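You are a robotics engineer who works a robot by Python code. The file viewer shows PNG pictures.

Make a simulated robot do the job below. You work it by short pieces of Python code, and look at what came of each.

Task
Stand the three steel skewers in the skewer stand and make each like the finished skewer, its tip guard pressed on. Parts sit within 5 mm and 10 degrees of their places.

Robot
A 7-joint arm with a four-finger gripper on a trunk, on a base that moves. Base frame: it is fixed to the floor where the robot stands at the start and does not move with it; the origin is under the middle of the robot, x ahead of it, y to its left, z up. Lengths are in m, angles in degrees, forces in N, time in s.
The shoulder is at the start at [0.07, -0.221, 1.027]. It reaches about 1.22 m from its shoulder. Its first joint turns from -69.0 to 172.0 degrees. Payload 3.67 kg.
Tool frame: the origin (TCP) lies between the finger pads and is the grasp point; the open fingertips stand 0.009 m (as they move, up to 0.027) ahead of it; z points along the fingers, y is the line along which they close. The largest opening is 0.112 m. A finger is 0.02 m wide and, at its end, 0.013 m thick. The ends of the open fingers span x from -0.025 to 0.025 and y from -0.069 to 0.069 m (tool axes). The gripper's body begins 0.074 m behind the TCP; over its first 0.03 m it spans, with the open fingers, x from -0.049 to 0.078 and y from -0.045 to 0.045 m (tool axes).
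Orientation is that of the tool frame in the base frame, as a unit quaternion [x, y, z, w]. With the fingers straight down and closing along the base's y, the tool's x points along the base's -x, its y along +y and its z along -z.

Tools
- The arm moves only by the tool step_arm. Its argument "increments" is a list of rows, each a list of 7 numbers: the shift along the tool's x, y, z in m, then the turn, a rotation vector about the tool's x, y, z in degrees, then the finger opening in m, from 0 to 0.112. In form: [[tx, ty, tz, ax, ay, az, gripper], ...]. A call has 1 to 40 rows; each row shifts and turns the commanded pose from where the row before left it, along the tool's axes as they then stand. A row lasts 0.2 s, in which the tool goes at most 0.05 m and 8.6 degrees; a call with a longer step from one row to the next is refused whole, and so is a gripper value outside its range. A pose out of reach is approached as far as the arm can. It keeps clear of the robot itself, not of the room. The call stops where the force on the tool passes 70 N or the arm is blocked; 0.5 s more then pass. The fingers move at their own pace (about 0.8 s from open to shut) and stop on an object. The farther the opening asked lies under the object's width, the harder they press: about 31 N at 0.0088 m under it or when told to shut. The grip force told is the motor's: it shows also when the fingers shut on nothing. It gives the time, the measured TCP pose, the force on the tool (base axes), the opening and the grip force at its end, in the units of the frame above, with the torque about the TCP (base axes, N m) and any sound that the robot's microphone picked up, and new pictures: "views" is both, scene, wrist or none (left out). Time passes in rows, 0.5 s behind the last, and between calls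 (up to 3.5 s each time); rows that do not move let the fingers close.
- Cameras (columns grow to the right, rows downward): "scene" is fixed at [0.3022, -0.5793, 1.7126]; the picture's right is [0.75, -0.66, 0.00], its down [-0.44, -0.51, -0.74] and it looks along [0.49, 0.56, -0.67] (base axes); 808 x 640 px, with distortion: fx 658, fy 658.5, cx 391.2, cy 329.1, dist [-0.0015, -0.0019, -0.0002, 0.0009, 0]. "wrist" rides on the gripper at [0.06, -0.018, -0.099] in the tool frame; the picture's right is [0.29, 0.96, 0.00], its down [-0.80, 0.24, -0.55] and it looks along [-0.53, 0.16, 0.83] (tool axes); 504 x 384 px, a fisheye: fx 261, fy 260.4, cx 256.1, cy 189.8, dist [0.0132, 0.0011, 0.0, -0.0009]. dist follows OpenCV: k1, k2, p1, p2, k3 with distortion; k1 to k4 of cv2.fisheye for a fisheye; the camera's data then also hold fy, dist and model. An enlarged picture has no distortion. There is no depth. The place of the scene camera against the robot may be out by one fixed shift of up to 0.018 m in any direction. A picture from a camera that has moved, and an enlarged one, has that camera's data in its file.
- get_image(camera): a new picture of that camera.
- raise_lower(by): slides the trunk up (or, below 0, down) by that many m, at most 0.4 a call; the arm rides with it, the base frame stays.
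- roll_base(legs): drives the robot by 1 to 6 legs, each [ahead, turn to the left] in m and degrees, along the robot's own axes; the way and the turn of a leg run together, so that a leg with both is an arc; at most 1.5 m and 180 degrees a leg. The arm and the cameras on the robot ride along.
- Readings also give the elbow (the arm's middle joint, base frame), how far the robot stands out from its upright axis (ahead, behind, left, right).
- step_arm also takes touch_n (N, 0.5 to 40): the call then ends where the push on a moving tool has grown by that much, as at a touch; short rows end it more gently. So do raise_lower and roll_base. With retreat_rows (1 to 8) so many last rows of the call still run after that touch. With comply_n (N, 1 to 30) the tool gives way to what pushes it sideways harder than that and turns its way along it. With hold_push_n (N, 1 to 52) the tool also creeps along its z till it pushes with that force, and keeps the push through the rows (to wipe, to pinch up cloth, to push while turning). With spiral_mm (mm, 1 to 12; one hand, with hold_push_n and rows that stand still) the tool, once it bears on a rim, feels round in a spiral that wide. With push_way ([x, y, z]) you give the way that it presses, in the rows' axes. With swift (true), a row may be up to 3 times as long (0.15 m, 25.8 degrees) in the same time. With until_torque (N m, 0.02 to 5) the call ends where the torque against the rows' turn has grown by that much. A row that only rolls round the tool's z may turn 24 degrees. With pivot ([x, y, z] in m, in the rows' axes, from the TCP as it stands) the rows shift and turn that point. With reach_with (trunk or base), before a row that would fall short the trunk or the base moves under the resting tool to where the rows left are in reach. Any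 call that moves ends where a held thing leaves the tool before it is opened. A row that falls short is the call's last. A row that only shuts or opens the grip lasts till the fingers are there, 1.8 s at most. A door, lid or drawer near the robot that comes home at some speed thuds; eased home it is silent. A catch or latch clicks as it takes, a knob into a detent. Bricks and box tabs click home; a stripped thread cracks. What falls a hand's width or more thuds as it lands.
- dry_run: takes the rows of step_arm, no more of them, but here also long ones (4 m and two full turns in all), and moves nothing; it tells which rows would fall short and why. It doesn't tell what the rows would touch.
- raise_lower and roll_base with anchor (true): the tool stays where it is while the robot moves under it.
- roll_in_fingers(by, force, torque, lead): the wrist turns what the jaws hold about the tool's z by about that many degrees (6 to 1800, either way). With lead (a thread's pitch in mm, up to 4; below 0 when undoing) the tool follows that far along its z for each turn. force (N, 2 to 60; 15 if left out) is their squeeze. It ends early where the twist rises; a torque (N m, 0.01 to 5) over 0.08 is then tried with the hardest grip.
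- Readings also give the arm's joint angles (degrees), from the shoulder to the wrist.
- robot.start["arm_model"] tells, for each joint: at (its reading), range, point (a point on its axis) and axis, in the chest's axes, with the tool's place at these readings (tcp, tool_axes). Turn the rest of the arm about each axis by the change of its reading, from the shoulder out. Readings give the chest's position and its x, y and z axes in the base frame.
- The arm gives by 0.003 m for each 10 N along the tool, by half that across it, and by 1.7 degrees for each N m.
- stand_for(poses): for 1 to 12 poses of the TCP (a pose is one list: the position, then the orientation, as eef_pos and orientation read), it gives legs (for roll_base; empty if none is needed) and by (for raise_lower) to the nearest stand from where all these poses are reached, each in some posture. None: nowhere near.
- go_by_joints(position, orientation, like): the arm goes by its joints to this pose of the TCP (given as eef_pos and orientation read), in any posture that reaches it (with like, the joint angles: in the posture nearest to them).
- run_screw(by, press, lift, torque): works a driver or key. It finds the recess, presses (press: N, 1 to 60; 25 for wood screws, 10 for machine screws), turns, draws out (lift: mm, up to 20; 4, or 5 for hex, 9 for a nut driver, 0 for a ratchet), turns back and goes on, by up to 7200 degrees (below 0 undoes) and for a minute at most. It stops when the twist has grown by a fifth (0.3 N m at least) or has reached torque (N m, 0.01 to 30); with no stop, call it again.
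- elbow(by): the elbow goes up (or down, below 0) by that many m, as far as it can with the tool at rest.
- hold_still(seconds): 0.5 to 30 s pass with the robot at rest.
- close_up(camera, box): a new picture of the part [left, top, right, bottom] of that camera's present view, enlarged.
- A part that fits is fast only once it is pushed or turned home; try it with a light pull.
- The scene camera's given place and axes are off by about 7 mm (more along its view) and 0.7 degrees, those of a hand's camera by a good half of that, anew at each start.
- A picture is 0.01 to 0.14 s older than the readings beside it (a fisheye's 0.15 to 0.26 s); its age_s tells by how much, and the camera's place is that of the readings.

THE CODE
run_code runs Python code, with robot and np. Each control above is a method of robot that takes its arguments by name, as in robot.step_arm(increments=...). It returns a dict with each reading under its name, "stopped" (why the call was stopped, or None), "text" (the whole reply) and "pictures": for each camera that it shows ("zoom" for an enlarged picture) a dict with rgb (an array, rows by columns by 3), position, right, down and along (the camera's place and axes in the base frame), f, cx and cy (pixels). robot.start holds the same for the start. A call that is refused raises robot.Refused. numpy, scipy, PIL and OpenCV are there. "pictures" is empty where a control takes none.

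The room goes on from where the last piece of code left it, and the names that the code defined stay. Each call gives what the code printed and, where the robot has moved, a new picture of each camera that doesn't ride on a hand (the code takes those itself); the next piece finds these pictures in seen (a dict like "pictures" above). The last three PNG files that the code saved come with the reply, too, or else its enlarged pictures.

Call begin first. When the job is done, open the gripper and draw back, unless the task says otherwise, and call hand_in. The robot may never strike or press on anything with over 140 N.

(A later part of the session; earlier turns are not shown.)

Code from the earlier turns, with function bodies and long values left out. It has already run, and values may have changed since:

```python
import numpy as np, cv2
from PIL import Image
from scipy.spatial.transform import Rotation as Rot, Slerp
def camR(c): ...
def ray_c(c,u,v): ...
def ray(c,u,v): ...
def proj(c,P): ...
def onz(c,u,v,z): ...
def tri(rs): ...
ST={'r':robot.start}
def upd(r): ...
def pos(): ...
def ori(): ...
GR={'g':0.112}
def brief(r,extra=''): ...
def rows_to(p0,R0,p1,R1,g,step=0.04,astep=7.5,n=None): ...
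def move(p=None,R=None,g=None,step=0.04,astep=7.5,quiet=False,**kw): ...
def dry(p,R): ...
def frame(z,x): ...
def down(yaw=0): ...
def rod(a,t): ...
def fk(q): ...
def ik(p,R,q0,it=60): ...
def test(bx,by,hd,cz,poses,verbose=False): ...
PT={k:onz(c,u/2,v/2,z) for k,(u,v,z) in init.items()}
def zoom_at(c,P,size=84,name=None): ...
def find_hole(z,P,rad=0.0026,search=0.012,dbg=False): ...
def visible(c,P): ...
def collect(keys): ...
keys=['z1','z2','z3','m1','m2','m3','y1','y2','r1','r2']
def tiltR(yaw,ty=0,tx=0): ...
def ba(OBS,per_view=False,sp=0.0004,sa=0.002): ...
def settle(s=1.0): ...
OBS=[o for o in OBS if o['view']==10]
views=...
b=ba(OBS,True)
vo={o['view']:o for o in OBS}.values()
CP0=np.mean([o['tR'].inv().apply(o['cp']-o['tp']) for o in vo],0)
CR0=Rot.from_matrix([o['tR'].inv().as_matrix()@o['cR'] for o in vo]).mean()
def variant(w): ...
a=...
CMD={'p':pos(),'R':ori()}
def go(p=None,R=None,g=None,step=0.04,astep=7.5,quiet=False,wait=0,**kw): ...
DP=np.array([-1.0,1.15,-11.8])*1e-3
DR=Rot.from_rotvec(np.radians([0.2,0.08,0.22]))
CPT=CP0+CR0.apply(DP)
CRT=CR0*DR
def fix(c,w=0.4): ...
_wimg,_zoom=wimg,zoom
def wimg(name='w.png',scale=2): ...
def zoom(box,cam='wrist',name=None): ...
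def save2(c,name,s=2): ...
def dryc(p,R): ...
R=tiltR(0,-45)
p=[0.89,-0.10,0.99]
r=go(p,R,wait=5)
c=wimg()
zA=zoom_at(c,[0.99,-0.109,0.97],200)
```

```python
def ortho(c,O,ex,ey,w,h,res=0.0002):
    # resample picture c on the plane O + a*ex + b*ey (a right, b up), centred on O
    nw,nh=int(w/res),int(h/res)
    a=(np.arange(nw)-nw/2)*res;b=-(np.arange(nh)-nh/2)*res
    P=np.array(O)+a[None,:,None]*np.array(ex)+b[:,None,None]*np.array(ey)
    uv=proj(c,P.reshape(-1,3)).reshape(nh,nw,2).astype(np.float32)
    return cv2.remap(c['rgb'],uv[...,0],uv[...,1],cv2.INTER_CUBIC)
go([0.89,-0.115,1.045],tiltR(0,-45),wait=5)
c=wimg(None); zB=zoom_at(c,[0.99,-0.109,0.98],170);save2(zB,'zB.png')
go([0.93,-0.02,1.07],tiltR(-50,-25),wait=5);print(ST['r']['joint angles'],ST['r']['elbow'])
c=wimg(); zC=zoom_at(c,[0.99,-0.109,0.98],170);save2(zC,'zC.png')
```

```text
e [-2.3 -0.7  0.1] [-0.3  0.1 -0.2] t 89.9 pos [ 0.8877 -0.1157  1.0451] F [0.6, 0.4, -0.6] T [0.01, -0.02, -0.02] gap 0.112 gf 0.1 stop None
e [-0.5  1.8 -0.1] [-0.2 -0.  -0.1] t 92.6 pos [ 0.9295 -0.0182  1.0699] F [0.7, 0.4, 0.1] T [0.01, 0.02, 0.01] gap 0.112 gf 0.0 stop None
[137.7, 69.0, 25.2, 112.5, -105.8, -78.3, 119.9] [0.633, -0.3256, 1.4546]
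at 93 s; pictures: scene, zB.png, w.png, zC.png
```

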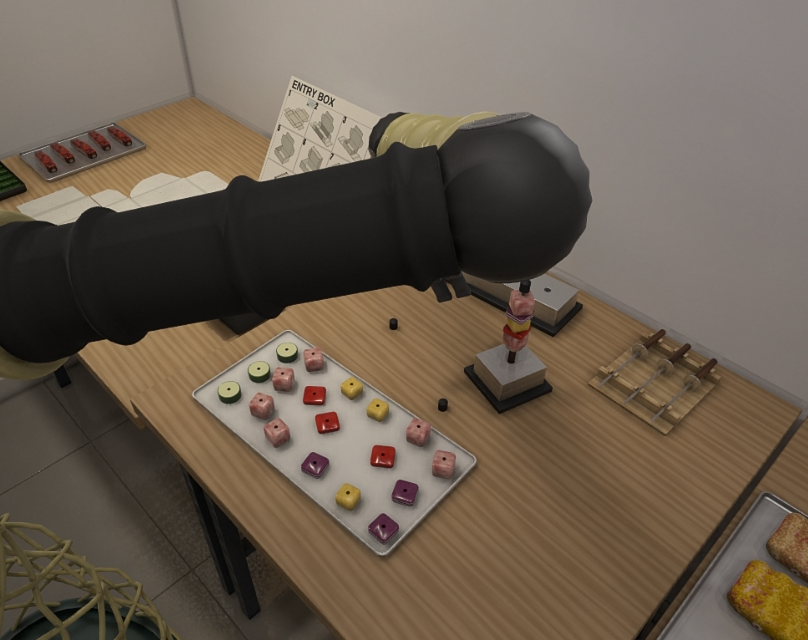

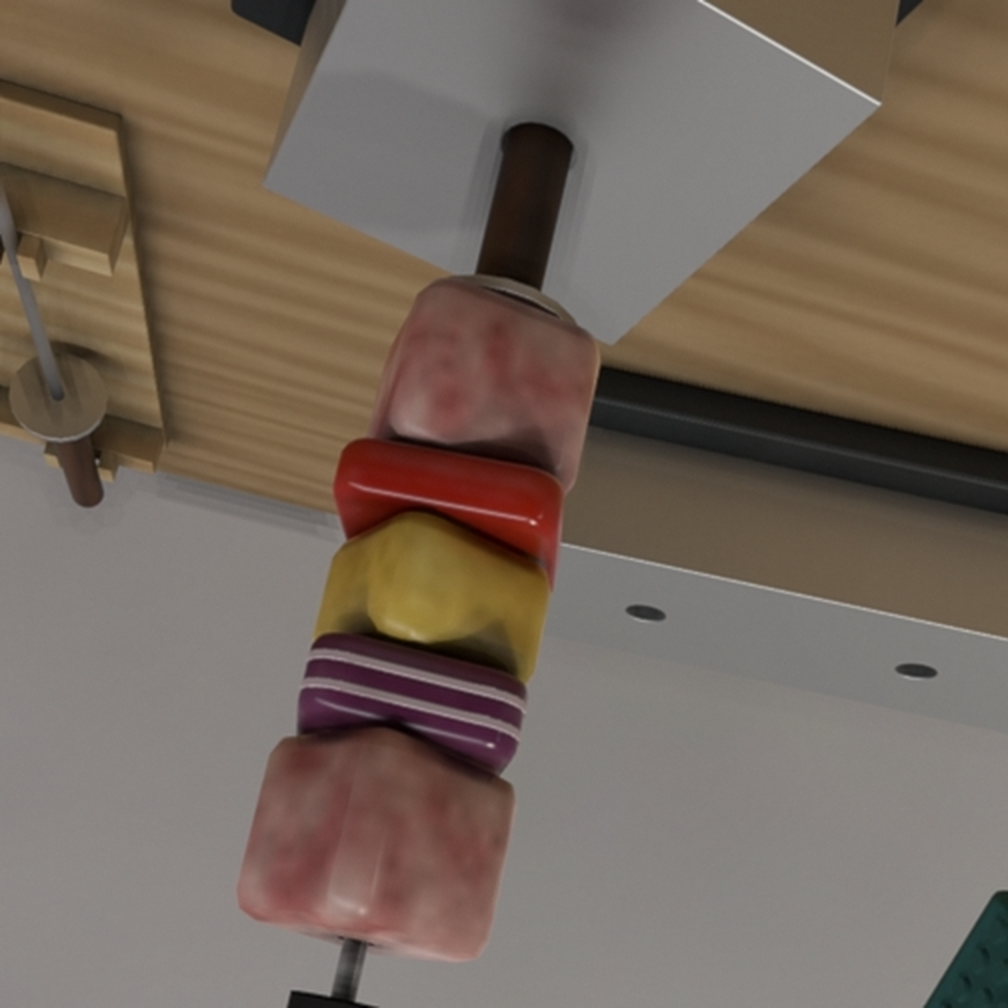

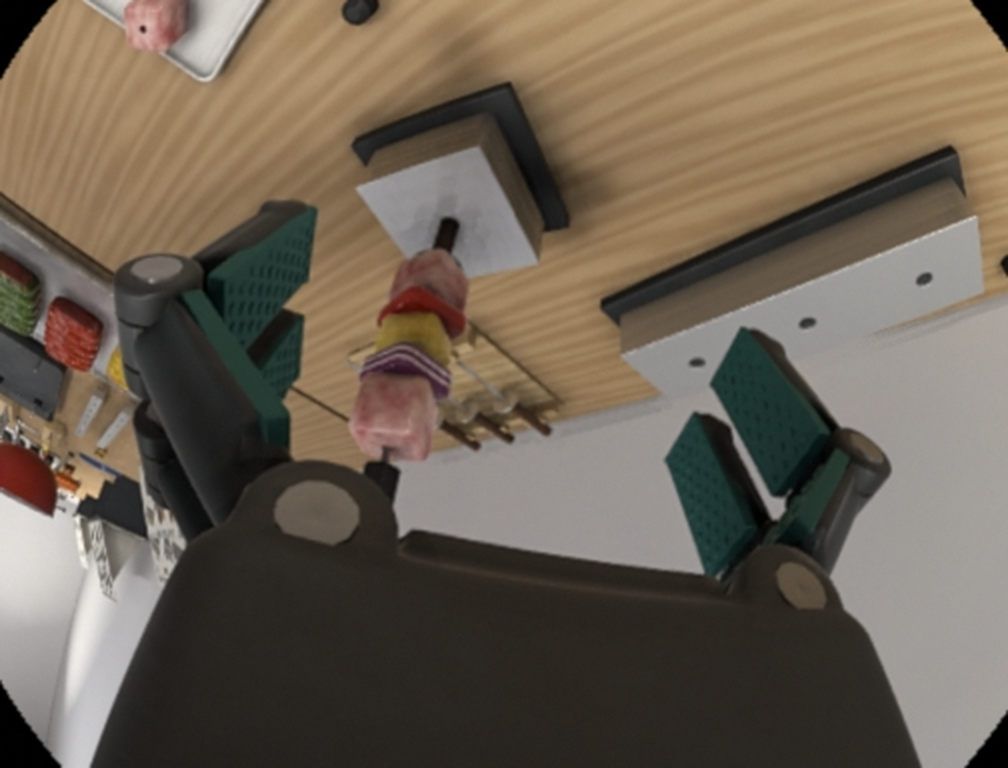

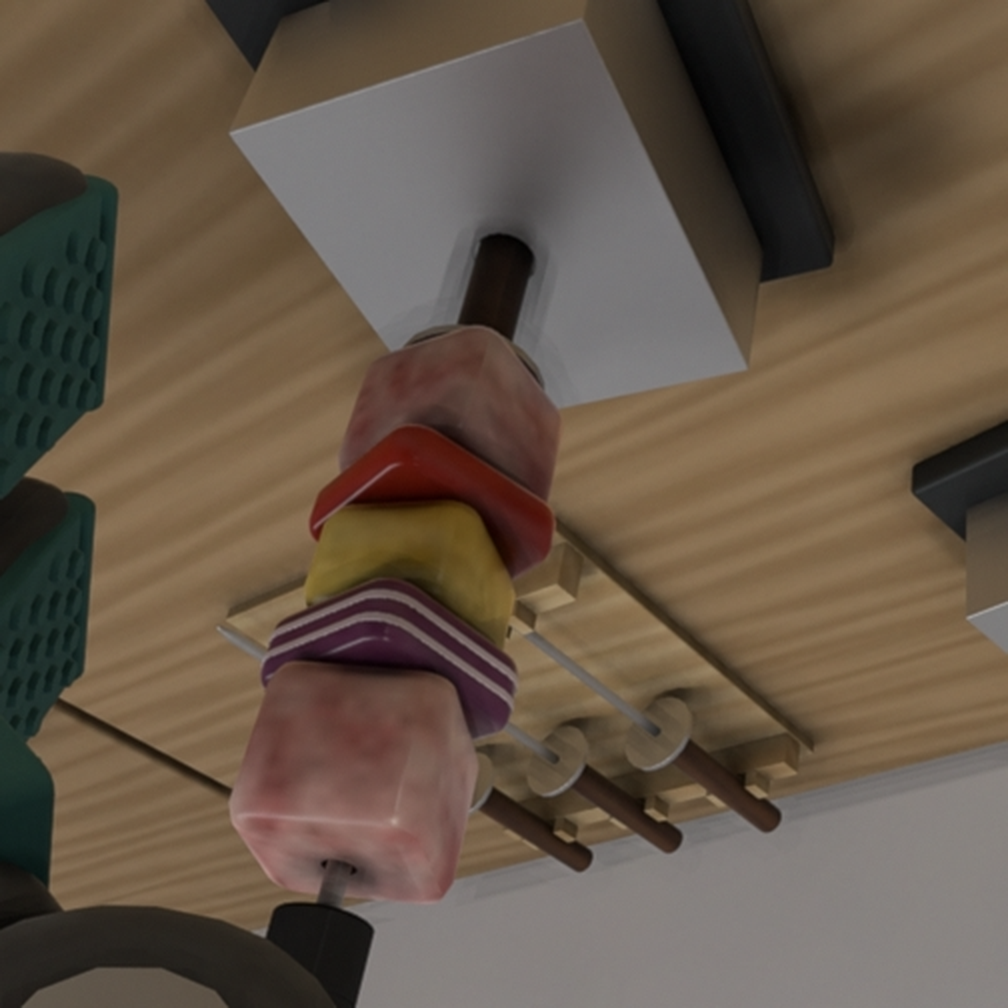

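```python
def T(*obs,s=2): 
    P,e=tri([(c['position'],ray(c,(u+.5)/s-.5,(v+.5)/s-.5)) for c,u,v in obs]); return P,np.round(np.array(e)*1e3,2)
print('corner near-left',T((zA,850,201),(zB,880,103),(zC,583,20)))
print('corner far-left',T((zA,646,349),(zB,612,345),(zC,747,369)))
print('corner near-right',T((zA,413,-2),(zC,230,133)))
print('rod at top meat',T((zB,353,940),(zC,339,866)))
go([0.90,-0.115,1.09],tiltR(0,-50),wait=5)
c=wimg(None); zD=zoom_at(c,[0.99,-0.109,1.02],120);save2(zD,'zD.png')
```

```text
corner near-left (array([ 0.9403, -0.071 ,  0.9124]), array([0.64, 0.78, 0.47]))
corner far-left (array([ 1.0266, -0.0906,  0.9129]), array([0.6 , 0.75, 0.45]))
corner near-right (array([ 0.9221, -0.1474,  0.9134]), array([0.26, 0.26]))
rod at top meat (array([ 0.9752, -0.1203,  1.0559]), array([0.4, 0.4]))
e [-1.  -1.5  0.2] [-0.4  0.  -0. ] t 95.4 pos [ 0.899  -0.1165  1.0902] F [0.1, 0.5, -0.1] T [0.01, 0.0, 0.01] gap 0.112 gf 0.1 stop None
at 95 s; pictures: scene, zD.png
```

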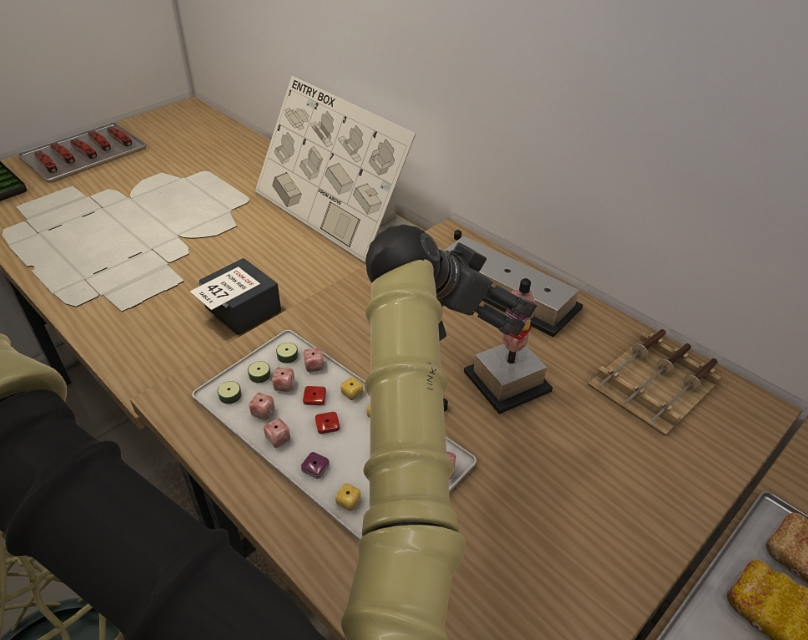

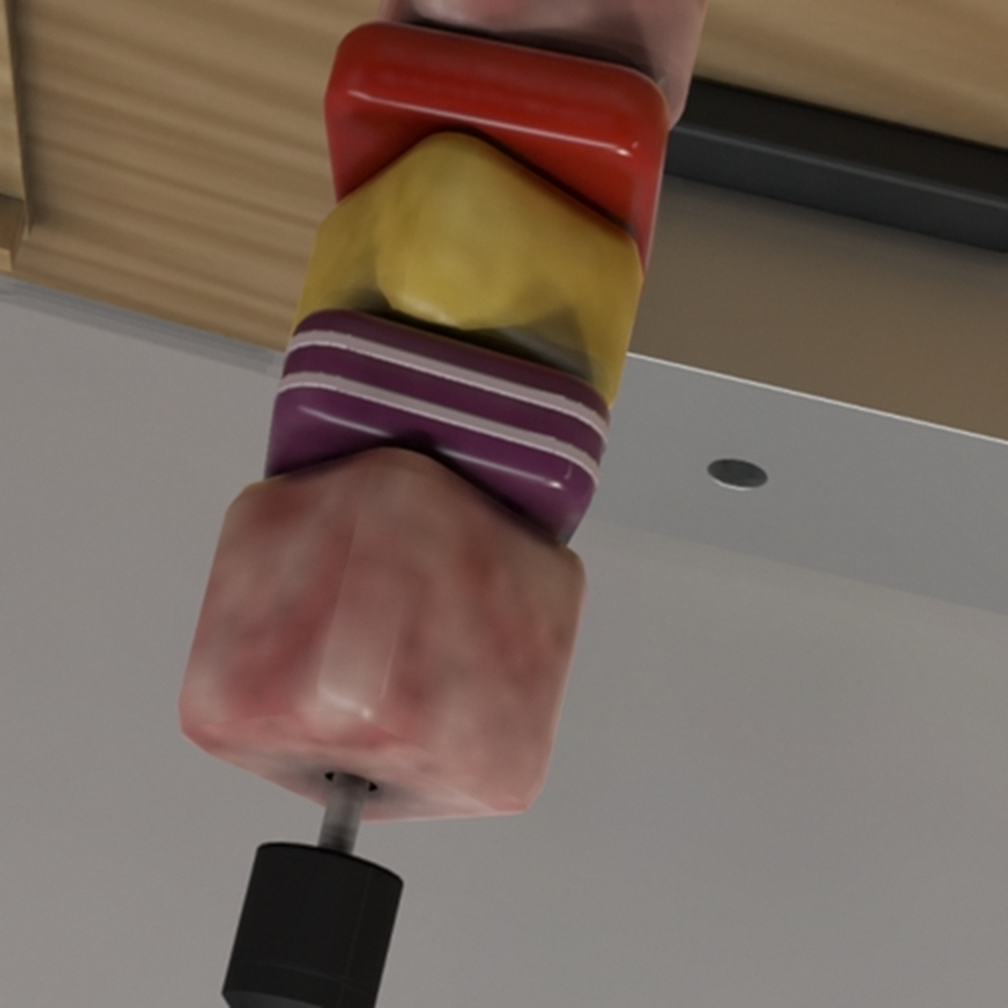

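```python
c=wimg(None); zE=zoom_at(c,[0.975,-0.12,1.06],84)
MOD=np.array([0.9748,-0.1195])
def side(c,xy,z0,z1,w=0.06,res=0.0002,grid=0.01):
    d=np.r_[np.array(xy)-c['position'][:2],0];d/=np.linalg.norm(d);ex=np.cross(d,[0,0,1])
    im=ortho(c,[xy[0],xy[1],(z0+z1)/2],ex,[0,0,1],w,z1-z0,res).copy()
    for z in np.arange(np.ceil(z0/grid)*grid,z1,grid):
        y=int(round((z1-z)/res));cv2.line(im,(0,y),(25,y),(0,255,255),1);cv2.putText(im,'%.3f'%z,(0,y-2),0,0.35,(255,255,0),1)
    for k in range(0,im.shape[0],16): cv2.line(im,(im.shape[1]//2,k),(im.shape[1]//2,k+3),(0,255,0),1)
    return im
Image.fromarray(np.hstack([side(z,MOD,0.90,1.10) for z in [zA,zB,zD,zE]])).save('s.png')
```

```text
at 95 s; pictures: s.png
```

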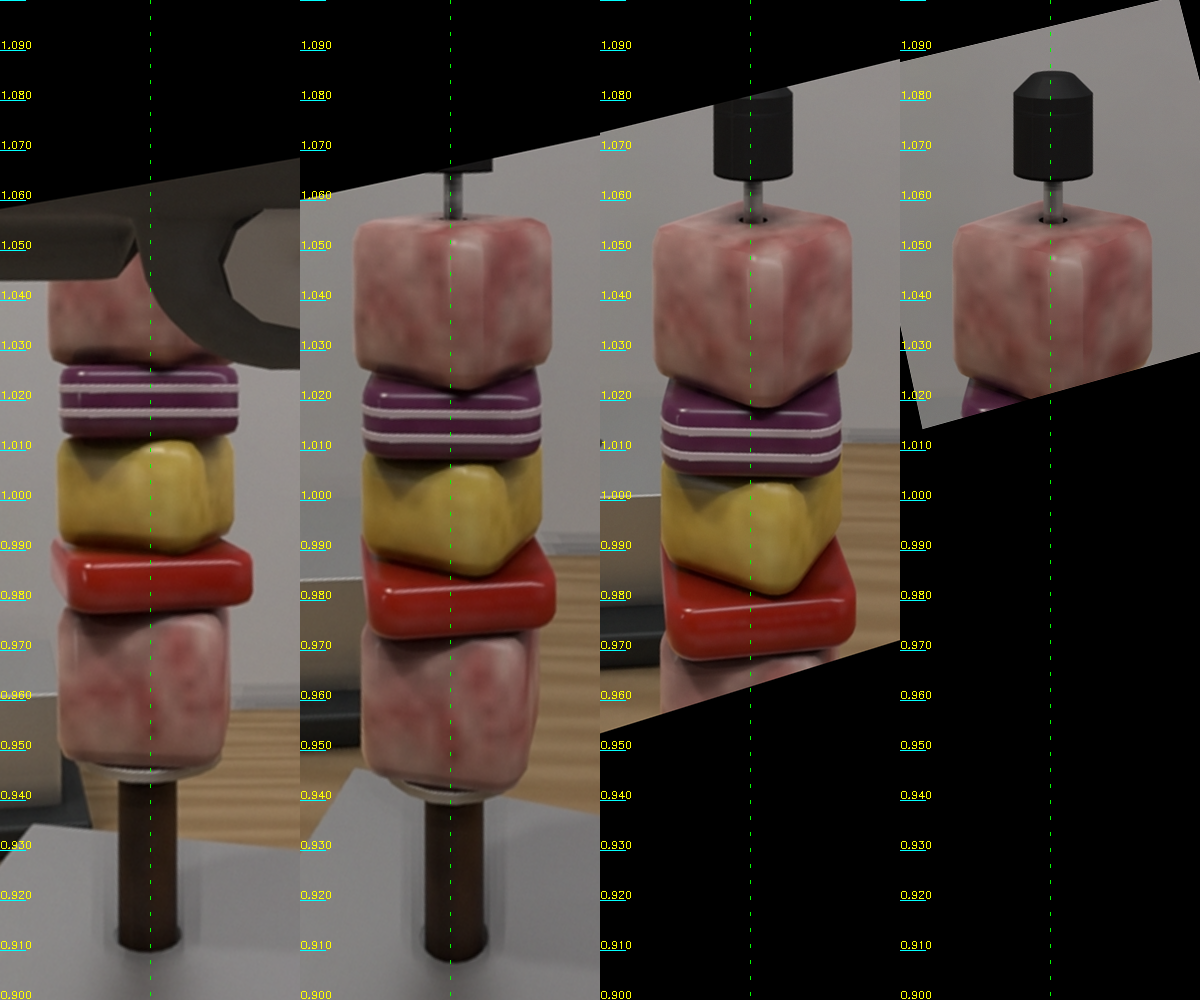

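```python
go([0.90,-0.05,1.16],tiltR(0,-30),quiet=True)
go([1.05,0.05,1.15],tiltR(0),quiet=True)
HS={'h1':np.array([1.155,0.155,.913]),'h2':np.array([1.165,0.06,.913]),'h3':np.array([1.175,-0.035,.913])}
print(dryc([1.14,0.06,1.02],tiltR(0)))
r=go([1.14,0.06,1.02],tiltR(0),wait=5);print(r['joint angles'],r['elbow'])
c=wimg(); V1={k:zoom_at(c,P,84) for k,P in HS.items()}
Image.fromarray(np.hstack([z['rgb'] for z in V1.values()])).save('s.png')
```

```text
every row is in reach
e [-0.2 -1.6  0.2] [-0.2  0.  -0.1] t 101.5 pos [1.1398 0.0584 1.0202] F [-0.7, -1.2, 0.8] T [-0.01, 0.0, -0.02] gap 0.112 gf 0.1 stop None
[108.8, 50.6, 42.3, 63.7, -63.2, -67.4, 32.6] [0.7413, -0.1562, 1.4109]
at 102 s; pictures: scene, w.png, s.png
```

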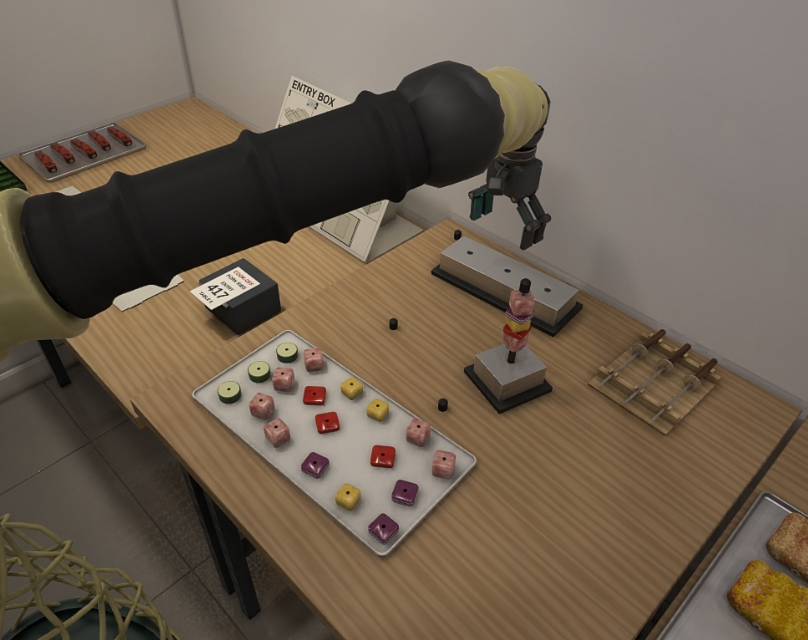

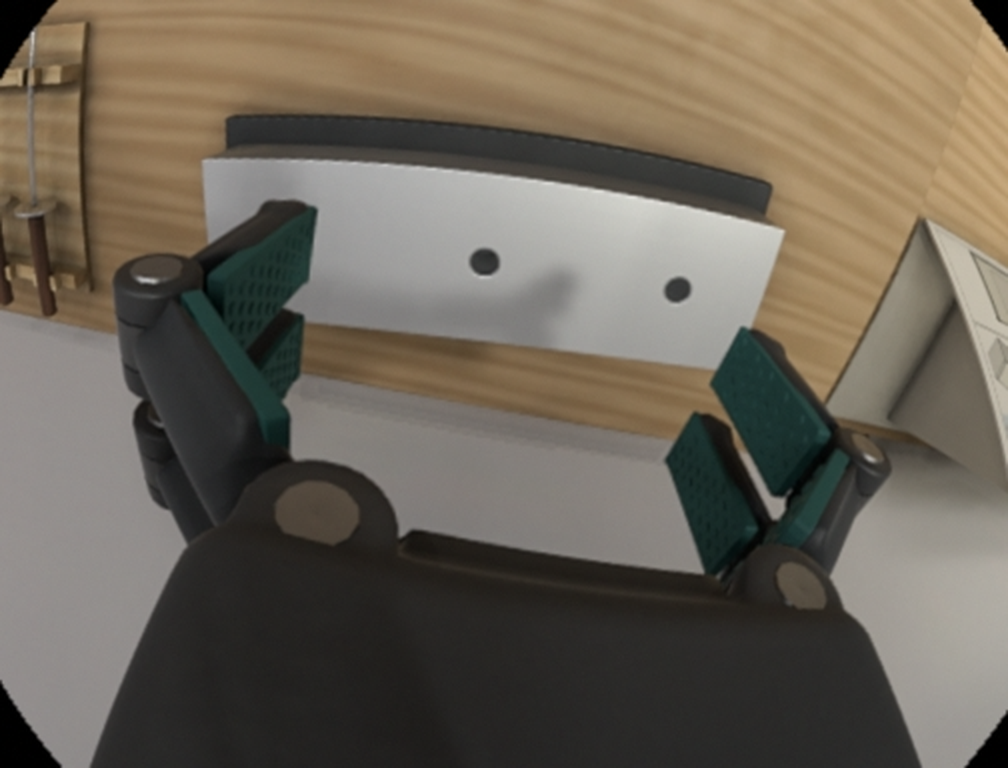

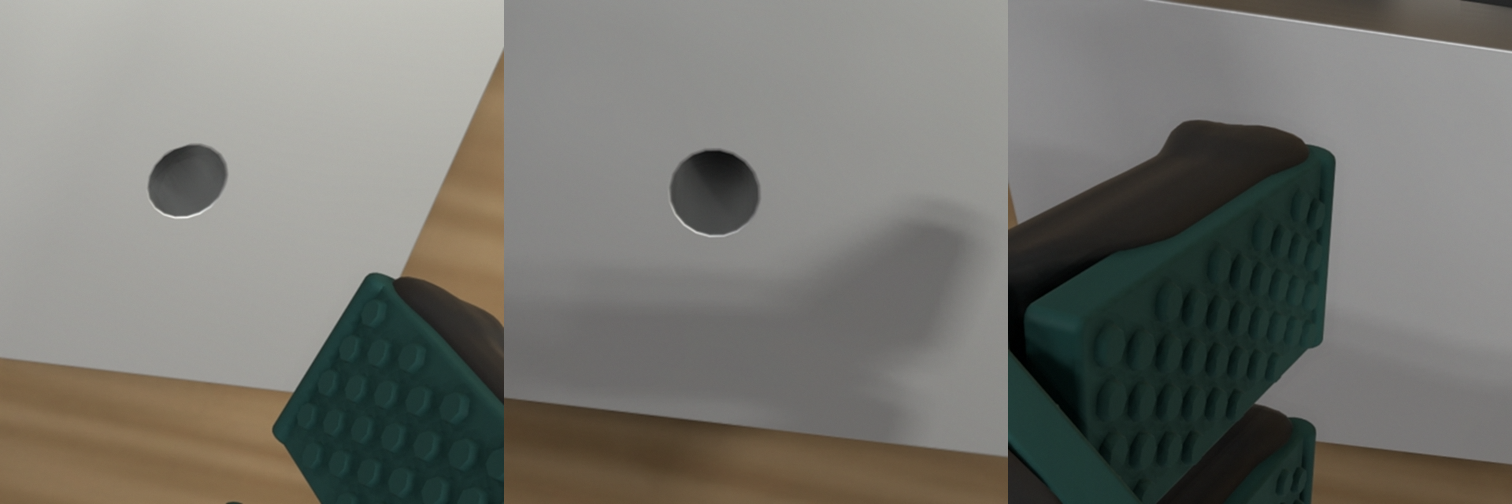

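```python
HO={k:[] for k in HS}
def see_holes():
    c=wimg(None)
    for k,P in HS.items():
        if not visible(c,P): continue
        z=zoom_at(c,P,84);h=find_hole(z,P,rad=0.0065,search=0.02)
        if h and h['res']<0.05:
            HO[k].append((z,h)); print(k,onz(z,*h['uv'],0.913),np.round(h['ax'],4),round(h['res'],3))
see_holes()
for p,R in [([1.16,0.13,0.97],tiltR(0)),([1.17,0.04,0.97],tiltR(0)),([1.18,-0.03,0.97],tiltR(0)),([1.16,0.0,0.99],tiltR(-45)),([1.15,0.11,0.98],tiltR(45)),([1.10,0.10,0.98],tiltR(0,-25))]:
    t=dryc(p,R)
    if 'every row is in reach' not in t: print('skip',p,t);continue
    go(p,R,wait=6);see_holes()
for k in HS:
    P,e=tri([(z['position'],ray(z,*h['uv'])) for z,h in HO[k]]);print(k,P,np.round(np.array(e)*1e3,2))
    P,e=tri([(z['cmdp']+z['cmdR'].apply(CPT),(z['cmdR']*CRT).apply(ray_c(z,*h['uv']))) for z,h in HO[k]]);print(' cmd',P,np.round(np.array(e)*1e3,2))
```

```text
h2 [1.1563 0.0504 0.913 ] [0.0132 0.014 ] 0.005
e [-0.8  0.7  0. ] [-0.2  0.  -0.1] t 103.4 pos [1.1592 0.1307 0.97  ] F [-0.1, -0.2, -0.4] T [-0.02, -0.01, 0.01] gap 0.112 gf 0.1 stop None
h1 [1.1425 0.1411 0.913 ] [0.0136 0.0148] 0.009
e [ 0.  -1.3 -0.3] [-0.2  0.  -0.1] t 105.3 pos [1.17   0.0387 0.9697] F [-0.8, -0.2, 0.5] T [0.04, -0.02, 0.02] gap 0.112 gf 0.0 stop None
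h2 [1.1564 0.0517 0.913 ] [0.0132 0.0146] 0.008
e [-0.3 -2.   0.6] [-0.2  0.  -0.1] t 107.8 pos [ 1.1797 -0.032   0.9706] F [0.5, -0.9, 1.3] T [-0.01, -0.01, -0.02] gap 0.112 gf 0.0 stop None
h3 [ 1.1701 -0.0382  0.913 ] [0.0132 0.014 ] 0.01
e [-0.1 -0.7  1.1] [-0.2  0.1 -0. ] t 110.9 pos [ 1.1599 -0.0007  0.9911] F [-0.3, 0.5, -0.1] T [-0.03, 0.02, -0.01] gap 0.112 gf 0.0 stop None
h1 [1.1419 0.1399 0.913 ] [0.0122 0.0194] 0.008
h2 [1.1559 0.051  0.913 ] [0.0128 0.0153] 0.007
h3 [ 1.1697 -0.0381  0.913 ] [0.0121 0.0137] 0.007
e [-0.4 -1.3 -0.7] [-0.3  0.   0. ] t 114.8 pos [1.1496 0.1087 0.9793] F [-0.1, 1.0, -0.3] T [0.0, 0.02, 0.04] gap 0.112 gf 0.1 stop None
h1 [1.1425 0.1403 0.913 ] [0.0124 0.0143] 0.009
h2 [1.1564 0.0515 0.913 ] [0.0135 0.016 ] 0.008
e [-1.3 -0.4  0.1] [ 0.   0.  -0.2] t 117.5 pos [1.0987 0.0996 0.9801] F [0.3, -0.8, -0.7] T [0.02, -0.03, -0.02] gap 0.112 gf 0.1 stop None
h1 [1.1414 0.1406 0.913 ] [0.0095 0.0144] 0.013
h2 [1.1551 0.0517 0.913 ] [0.0091 0.0146] 0.009
h1 [1.1427 0.1411 0.9115] [0.33 0.47 0.08 0.18]
 cmd [1.1433 0.1415 0.9115] [0.37 0.57 0.58 0.29]
h2 [1.1566 0.0513 0.9118] [0.88 0.62 0.37 0.24 0.22]
 cmd [1.1568 0.0525 0.9123] [0.43 1.05 0.75 0.43 0.36]
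h3 [ 1.17   -0.0382  0.9127] [0.2 0.2]
 cmd [ 1.1703 -0.0362  0.9135] [0.39 0.39]
at 118 s; pictures: scene, 309_zoom.png, 313_zoom.png, 314_zoom.png
```

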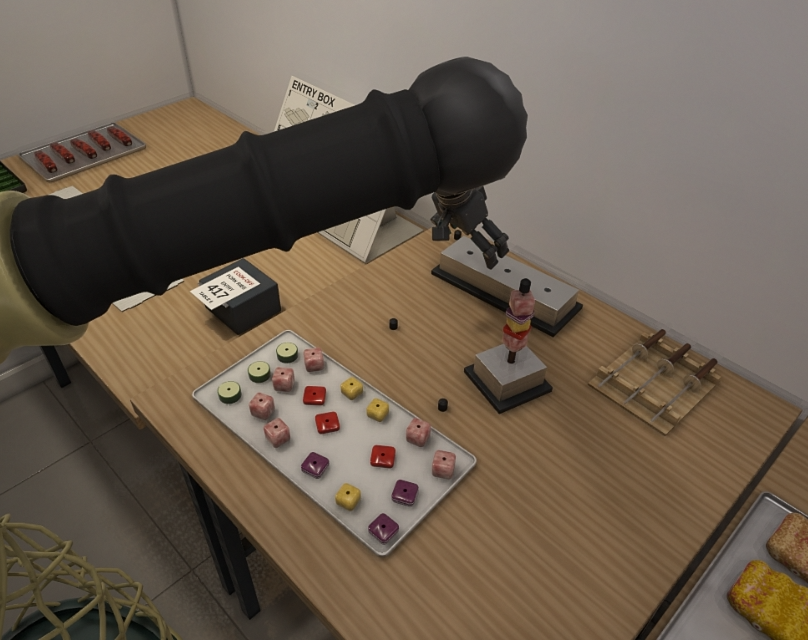

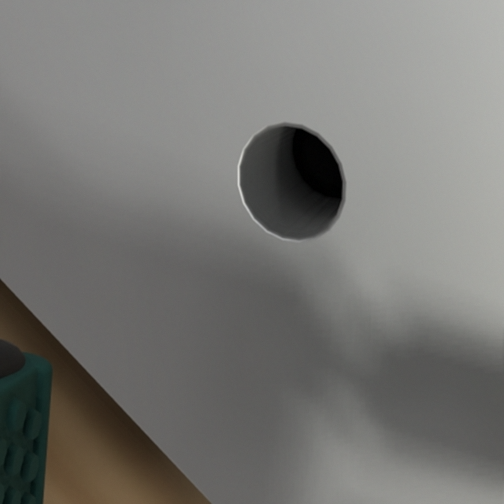

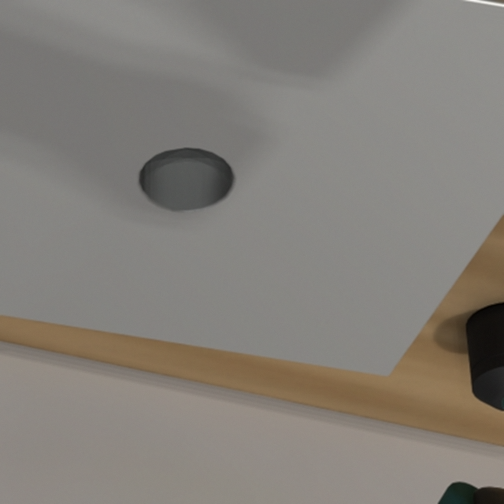

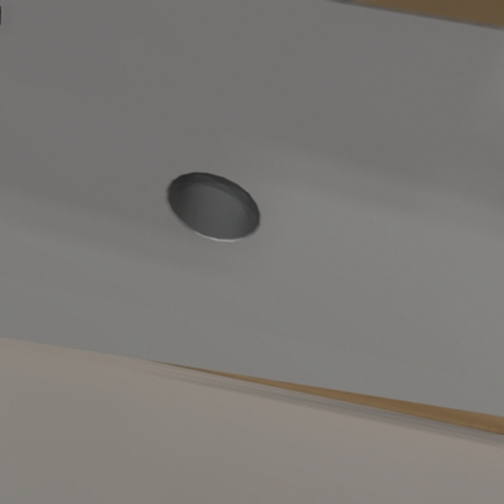

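```python
HS={'h1':np.array([1.1427,0.1411,.912]),'h2':np.array([1.1565,0.0513,.912]),'h3':np.array([1.1702,-0.0383,.912])}
go([1.15,0.05,1.12],tiltR(0),quiet=True)
go([1.15,-0.29,1.12],tiltR(0),quiet=True)
r=go([1.16,-0.29,1.0],tiltR(0),wait=6);print(r['joint angles'],r['elbow'])
K1=wimg()
K1z=[zoom([150,20,330,200]),]
save2(K1z[0],'z.png')
```

```text
e [-1.   1.8  0.9] [0.  0.5 0.3] t 123.6 pos [ 1.159  -0.2882  1.0009] F [0.4, 0.9, 0.4] T [-0.02, 0.0, -0.01] gap 0.112 gf 0.0 stop None
[111.8, 67.5, 40.7, 53.8, -67.1, -72.0, 8.8] [0.6774, -0.2905, 1.3811]
at 124 s; pictures: scene, w.png, z.png
```

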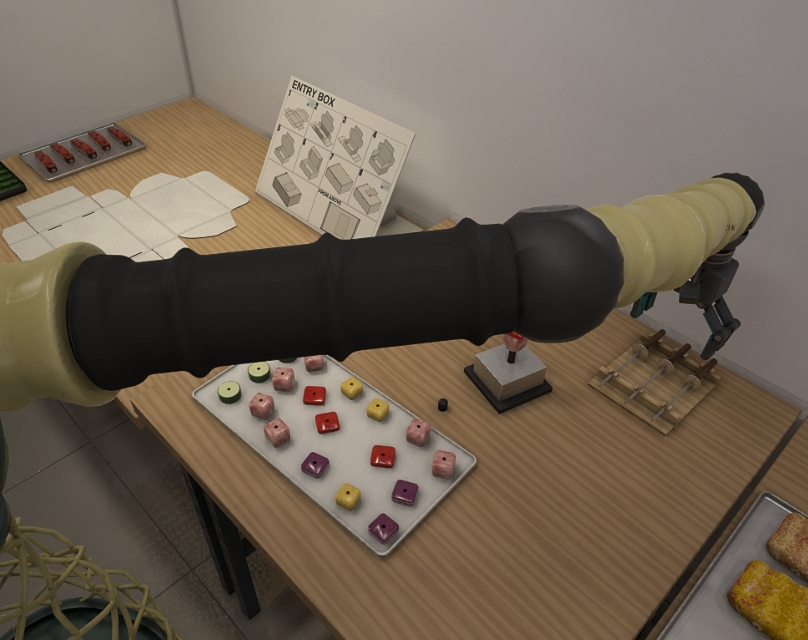

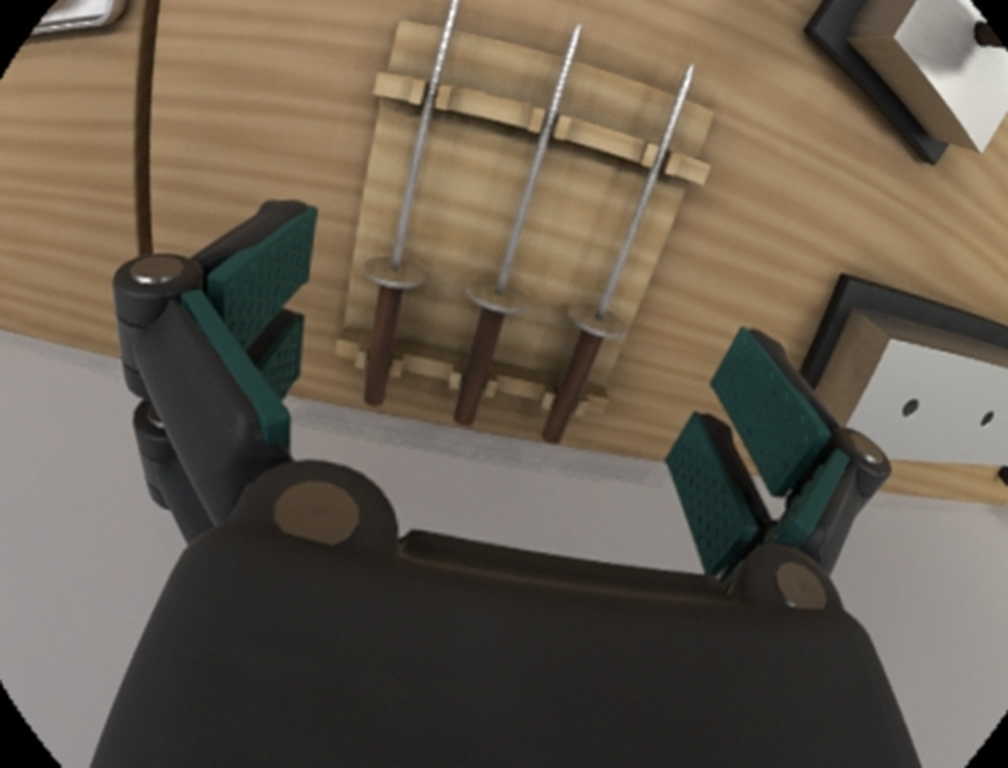

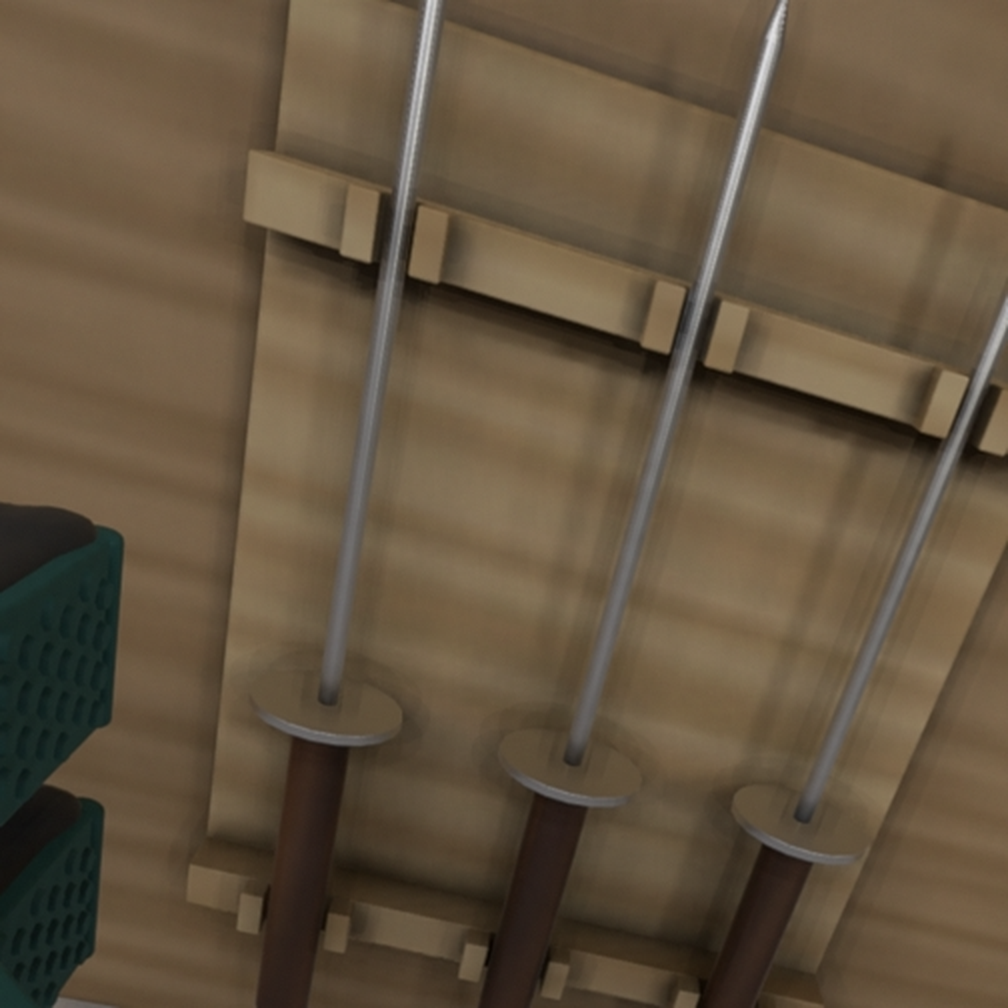

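```python
KV=[]
for p,R in [([1.11,-0.29,0.99],tiltR(0)),([1.14,-0.34,0.99],tiltR(70)),([1.14,-0.26,0.99],tiltR(-80))]:
    t=dryc(p,R)
    if 'every row is in reach' not in t: print('skip',p,t);continue
    go(p,R,wait=6); c=wimg(None); KV.append(c)
    c['z']=[zoom_at(c,[x,-0.30,0.89],150) for x in (1.08,1.21)]
def top(c,O,w,h,res=0.0002): return ortho(c,O,[0,-1,0],[1,0,0],w,h,res)
ims=[]
for c in KV:
    a,b=[top(z,[1.155,-0.30,0.893],0.15,0.25,0.0003) for z in c['z']]
    ims.append(np.where(a.sum(2,keepdims=True)>30,a,b))
Image.fromarray(np.hstack(ims)).save('s.png')
```

```text
e [-1.5 -2.2 -0.1] [-0.1  0.2 -0.1] t 125.9 pos [ 1.1085 -0.2922  0.9899] F [-0.1, 0.3, 0.6] T [0.0, 0.02, -0.01] gap 0.112 gf 0.0 stop None
e [-1.1 -3.3  0.3] [ 0.   0.  -0.1] t 129.9 pos [ 1.1389 -0.3433  0.9903] F [0.6, -0.3, -0.7] T [0.02, -0.02, 0.0] gap 0.112 gf 0.0 stop None
e [-2.5 -2.3  0.9] [ 0.1  0.1 -0.2] t 135.2 pos [ 1.1375 -0.2623  0.9909] F [1.0, -0.7, -0.3] T [0.0, 0.03, 0.01] gap 0.112 gf 0.0 stop None
at 135 s; pictures: scene, s.png
```

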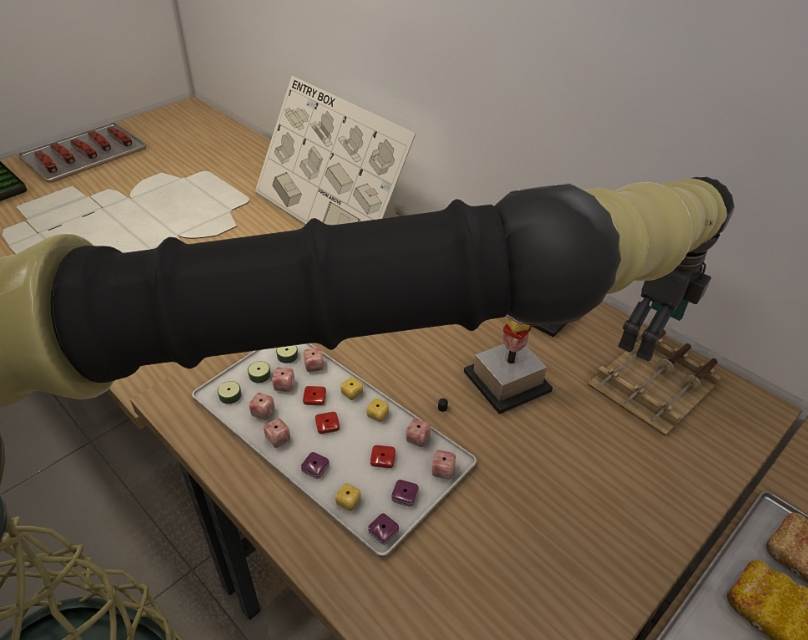

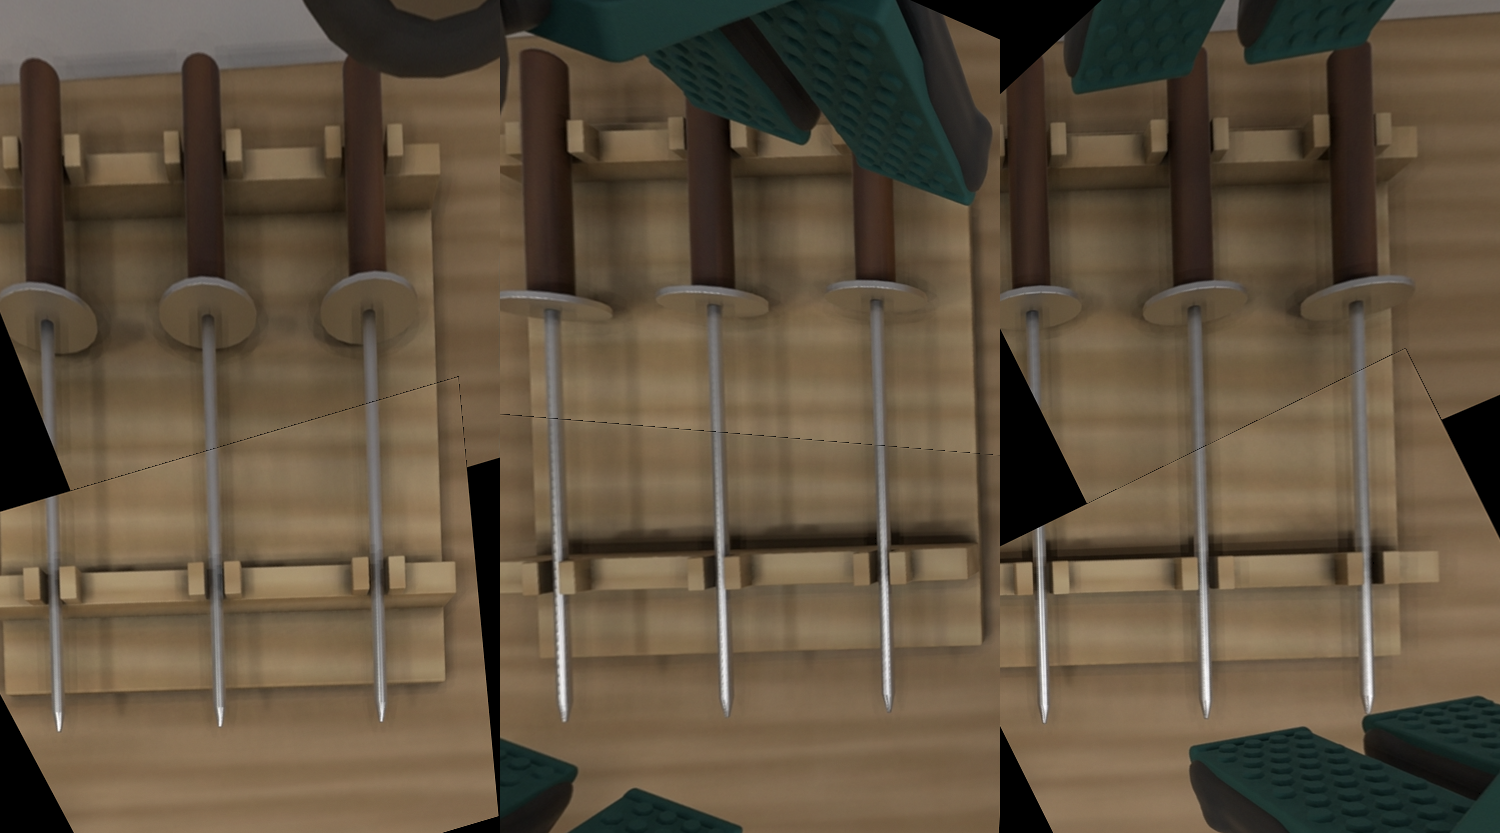

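```python
def oray(c,px,py,O=(1.155,-0.30,0.893),w=500,h=833,res=0.0003):
    P=np.array(O)+np.array([-(py-h/2)*res,-(px-w/2)*res,0]); d=P-c['position']; return c['position'],d/np.linalg.norm(d)
def T3(*pp):
    P,e=tri([oray(KV[int(x//500)],x%500,y) for x,y in pp]);return P,np.round(np.array(e)*1e3,2)
SK={}
for n,tp,dc in [('s1',[(59,732),(565,723),(1044,724)],[(47,321),(552,310),(1033,312)]),('s2',[(220,727),(727,717),(1206,719)],[(208,316),(714,305),(1194,307)]),('s3',[(381,722),(889,713),(1369,714)],[(369,311),(876,300),(1357,302)])]:
    a,ea=T3(*tp);b_,eb=T3(*dc);SK[n]=(a,b_);d=b_-a
    print(n,a,ea,b_,eb,np.linalg.norm(d),np.degrees(np.arctan2(d[1],d[0])),np.degrees(np.arcsin(d[2]/np.linalg.norm(d))))
print('board corner top',T3((444,680),(981,643),(1400,654)))
print('bar corner top',T3((455,562),(966,547),(1438,551)))
print('peg corner top',T3((404,556),(906,553),(1399,552)))
print('handle end',T3((38,70),(545,57)))
```

```text
s1 [ 1.061  -0.2397  0.8863] [0.71 0.53 0.44] [ 1.1884 -0.2361  0.8867] [0.81 0.54 0.37] 0.1274728339951707 1.6188752972537672 0.19970046528142169
s2 [ 1.0627 -0.2898  0.8864] [0.6  0.41 0.32] [ 1.1901 -0.286   0.8865] [0.78 0.5  0.38] 0.12745491031594625 1.7175702633727223 0.07443542283712473
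s3 [ 1.0642 -0.3399  0.8868] [0.36 0.25 0.39] [ 1.1915 -0.336   0.8868] [0.64 0.4  0.34] 0.1273606580205042 1.7265332949986918 -0.0021042277176404837
board corner top (array([ 1.0805, -0.364 ,  0.8655]), array([0.51, 0.35, 0.23]))
bar corner top (array([ 1.1148, -0.3632,  0.884 ]), array([0.68, 0.5 , 0.24]))
peg corner top (array([ 1.114 , -0.3463,  0.8909]), array([0.31, 0.27, 0.4 ]))
handle end (array([ 1.2663, -0.2337,  0.8865]), array([0.54, 0.54]))
at 135 s; pictures: none, as the robot has not moved
```

```python
go([1.14,-0.29,1.0],tiltR(0),quiet=True)
FG={}
for g in [0.06,0.04,0.02,0.004]:
    r=go(g=g,wait=7); FG[g]=(wimg(None),zoom([150,70,350,270]),r['finger_gap'])
Image.fromarray(np.vstack([np.hstack([FG[g][1]['rgb'] for g in gs]) for gs in ([0.06,0.04],[0.02,0.004])])).save('s.png')
save2(FG[0.004][0],'w.png')
z=zoom([640,240,800,400],'scene','z.png')
```

```text
e [-3.  -2.2  0.5] [ 0.1  0.3 -0.2] t 140.0 pos [ 1.137  -0.2922  1.0005] F [0.0, 0.2, 0.1] T [0.03, -0.02, -0.01] gap 0.0603 gf 0.2 stop None
e [-2.6 -1.4 -0.2] [-0.2  0.2 -0.1] t 142.0 pos [ 1.1374 -0.2914  0.9998] F [0.1, 0.7, 0.1] T [-0.01, -0.02, -0.01] gap 0.04 gf 0.1 stop None
e [-2.1 -1.5 -0.5] [ 0.   0.5 -0.1] t 144.2 pos [ 1.1379 -0.2915  0.9995] F [0.3, 0.2, 0.8] T [0.01, -0.01, -0.01] gap 0.02 gf 0.1 stop None
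e [-2.2 -2.   0.8] [ 0.2  0.1 -0.1] t 146.2 pos [ 1.1378 -0.292   1.0008] F [0.3, 0.6, -0.2] T [0.02, -0.01, 0.0] gap 0.0041 gf 0.0 stop None
at 146 s; pictures: scene, s.png, w.png, z.png
```

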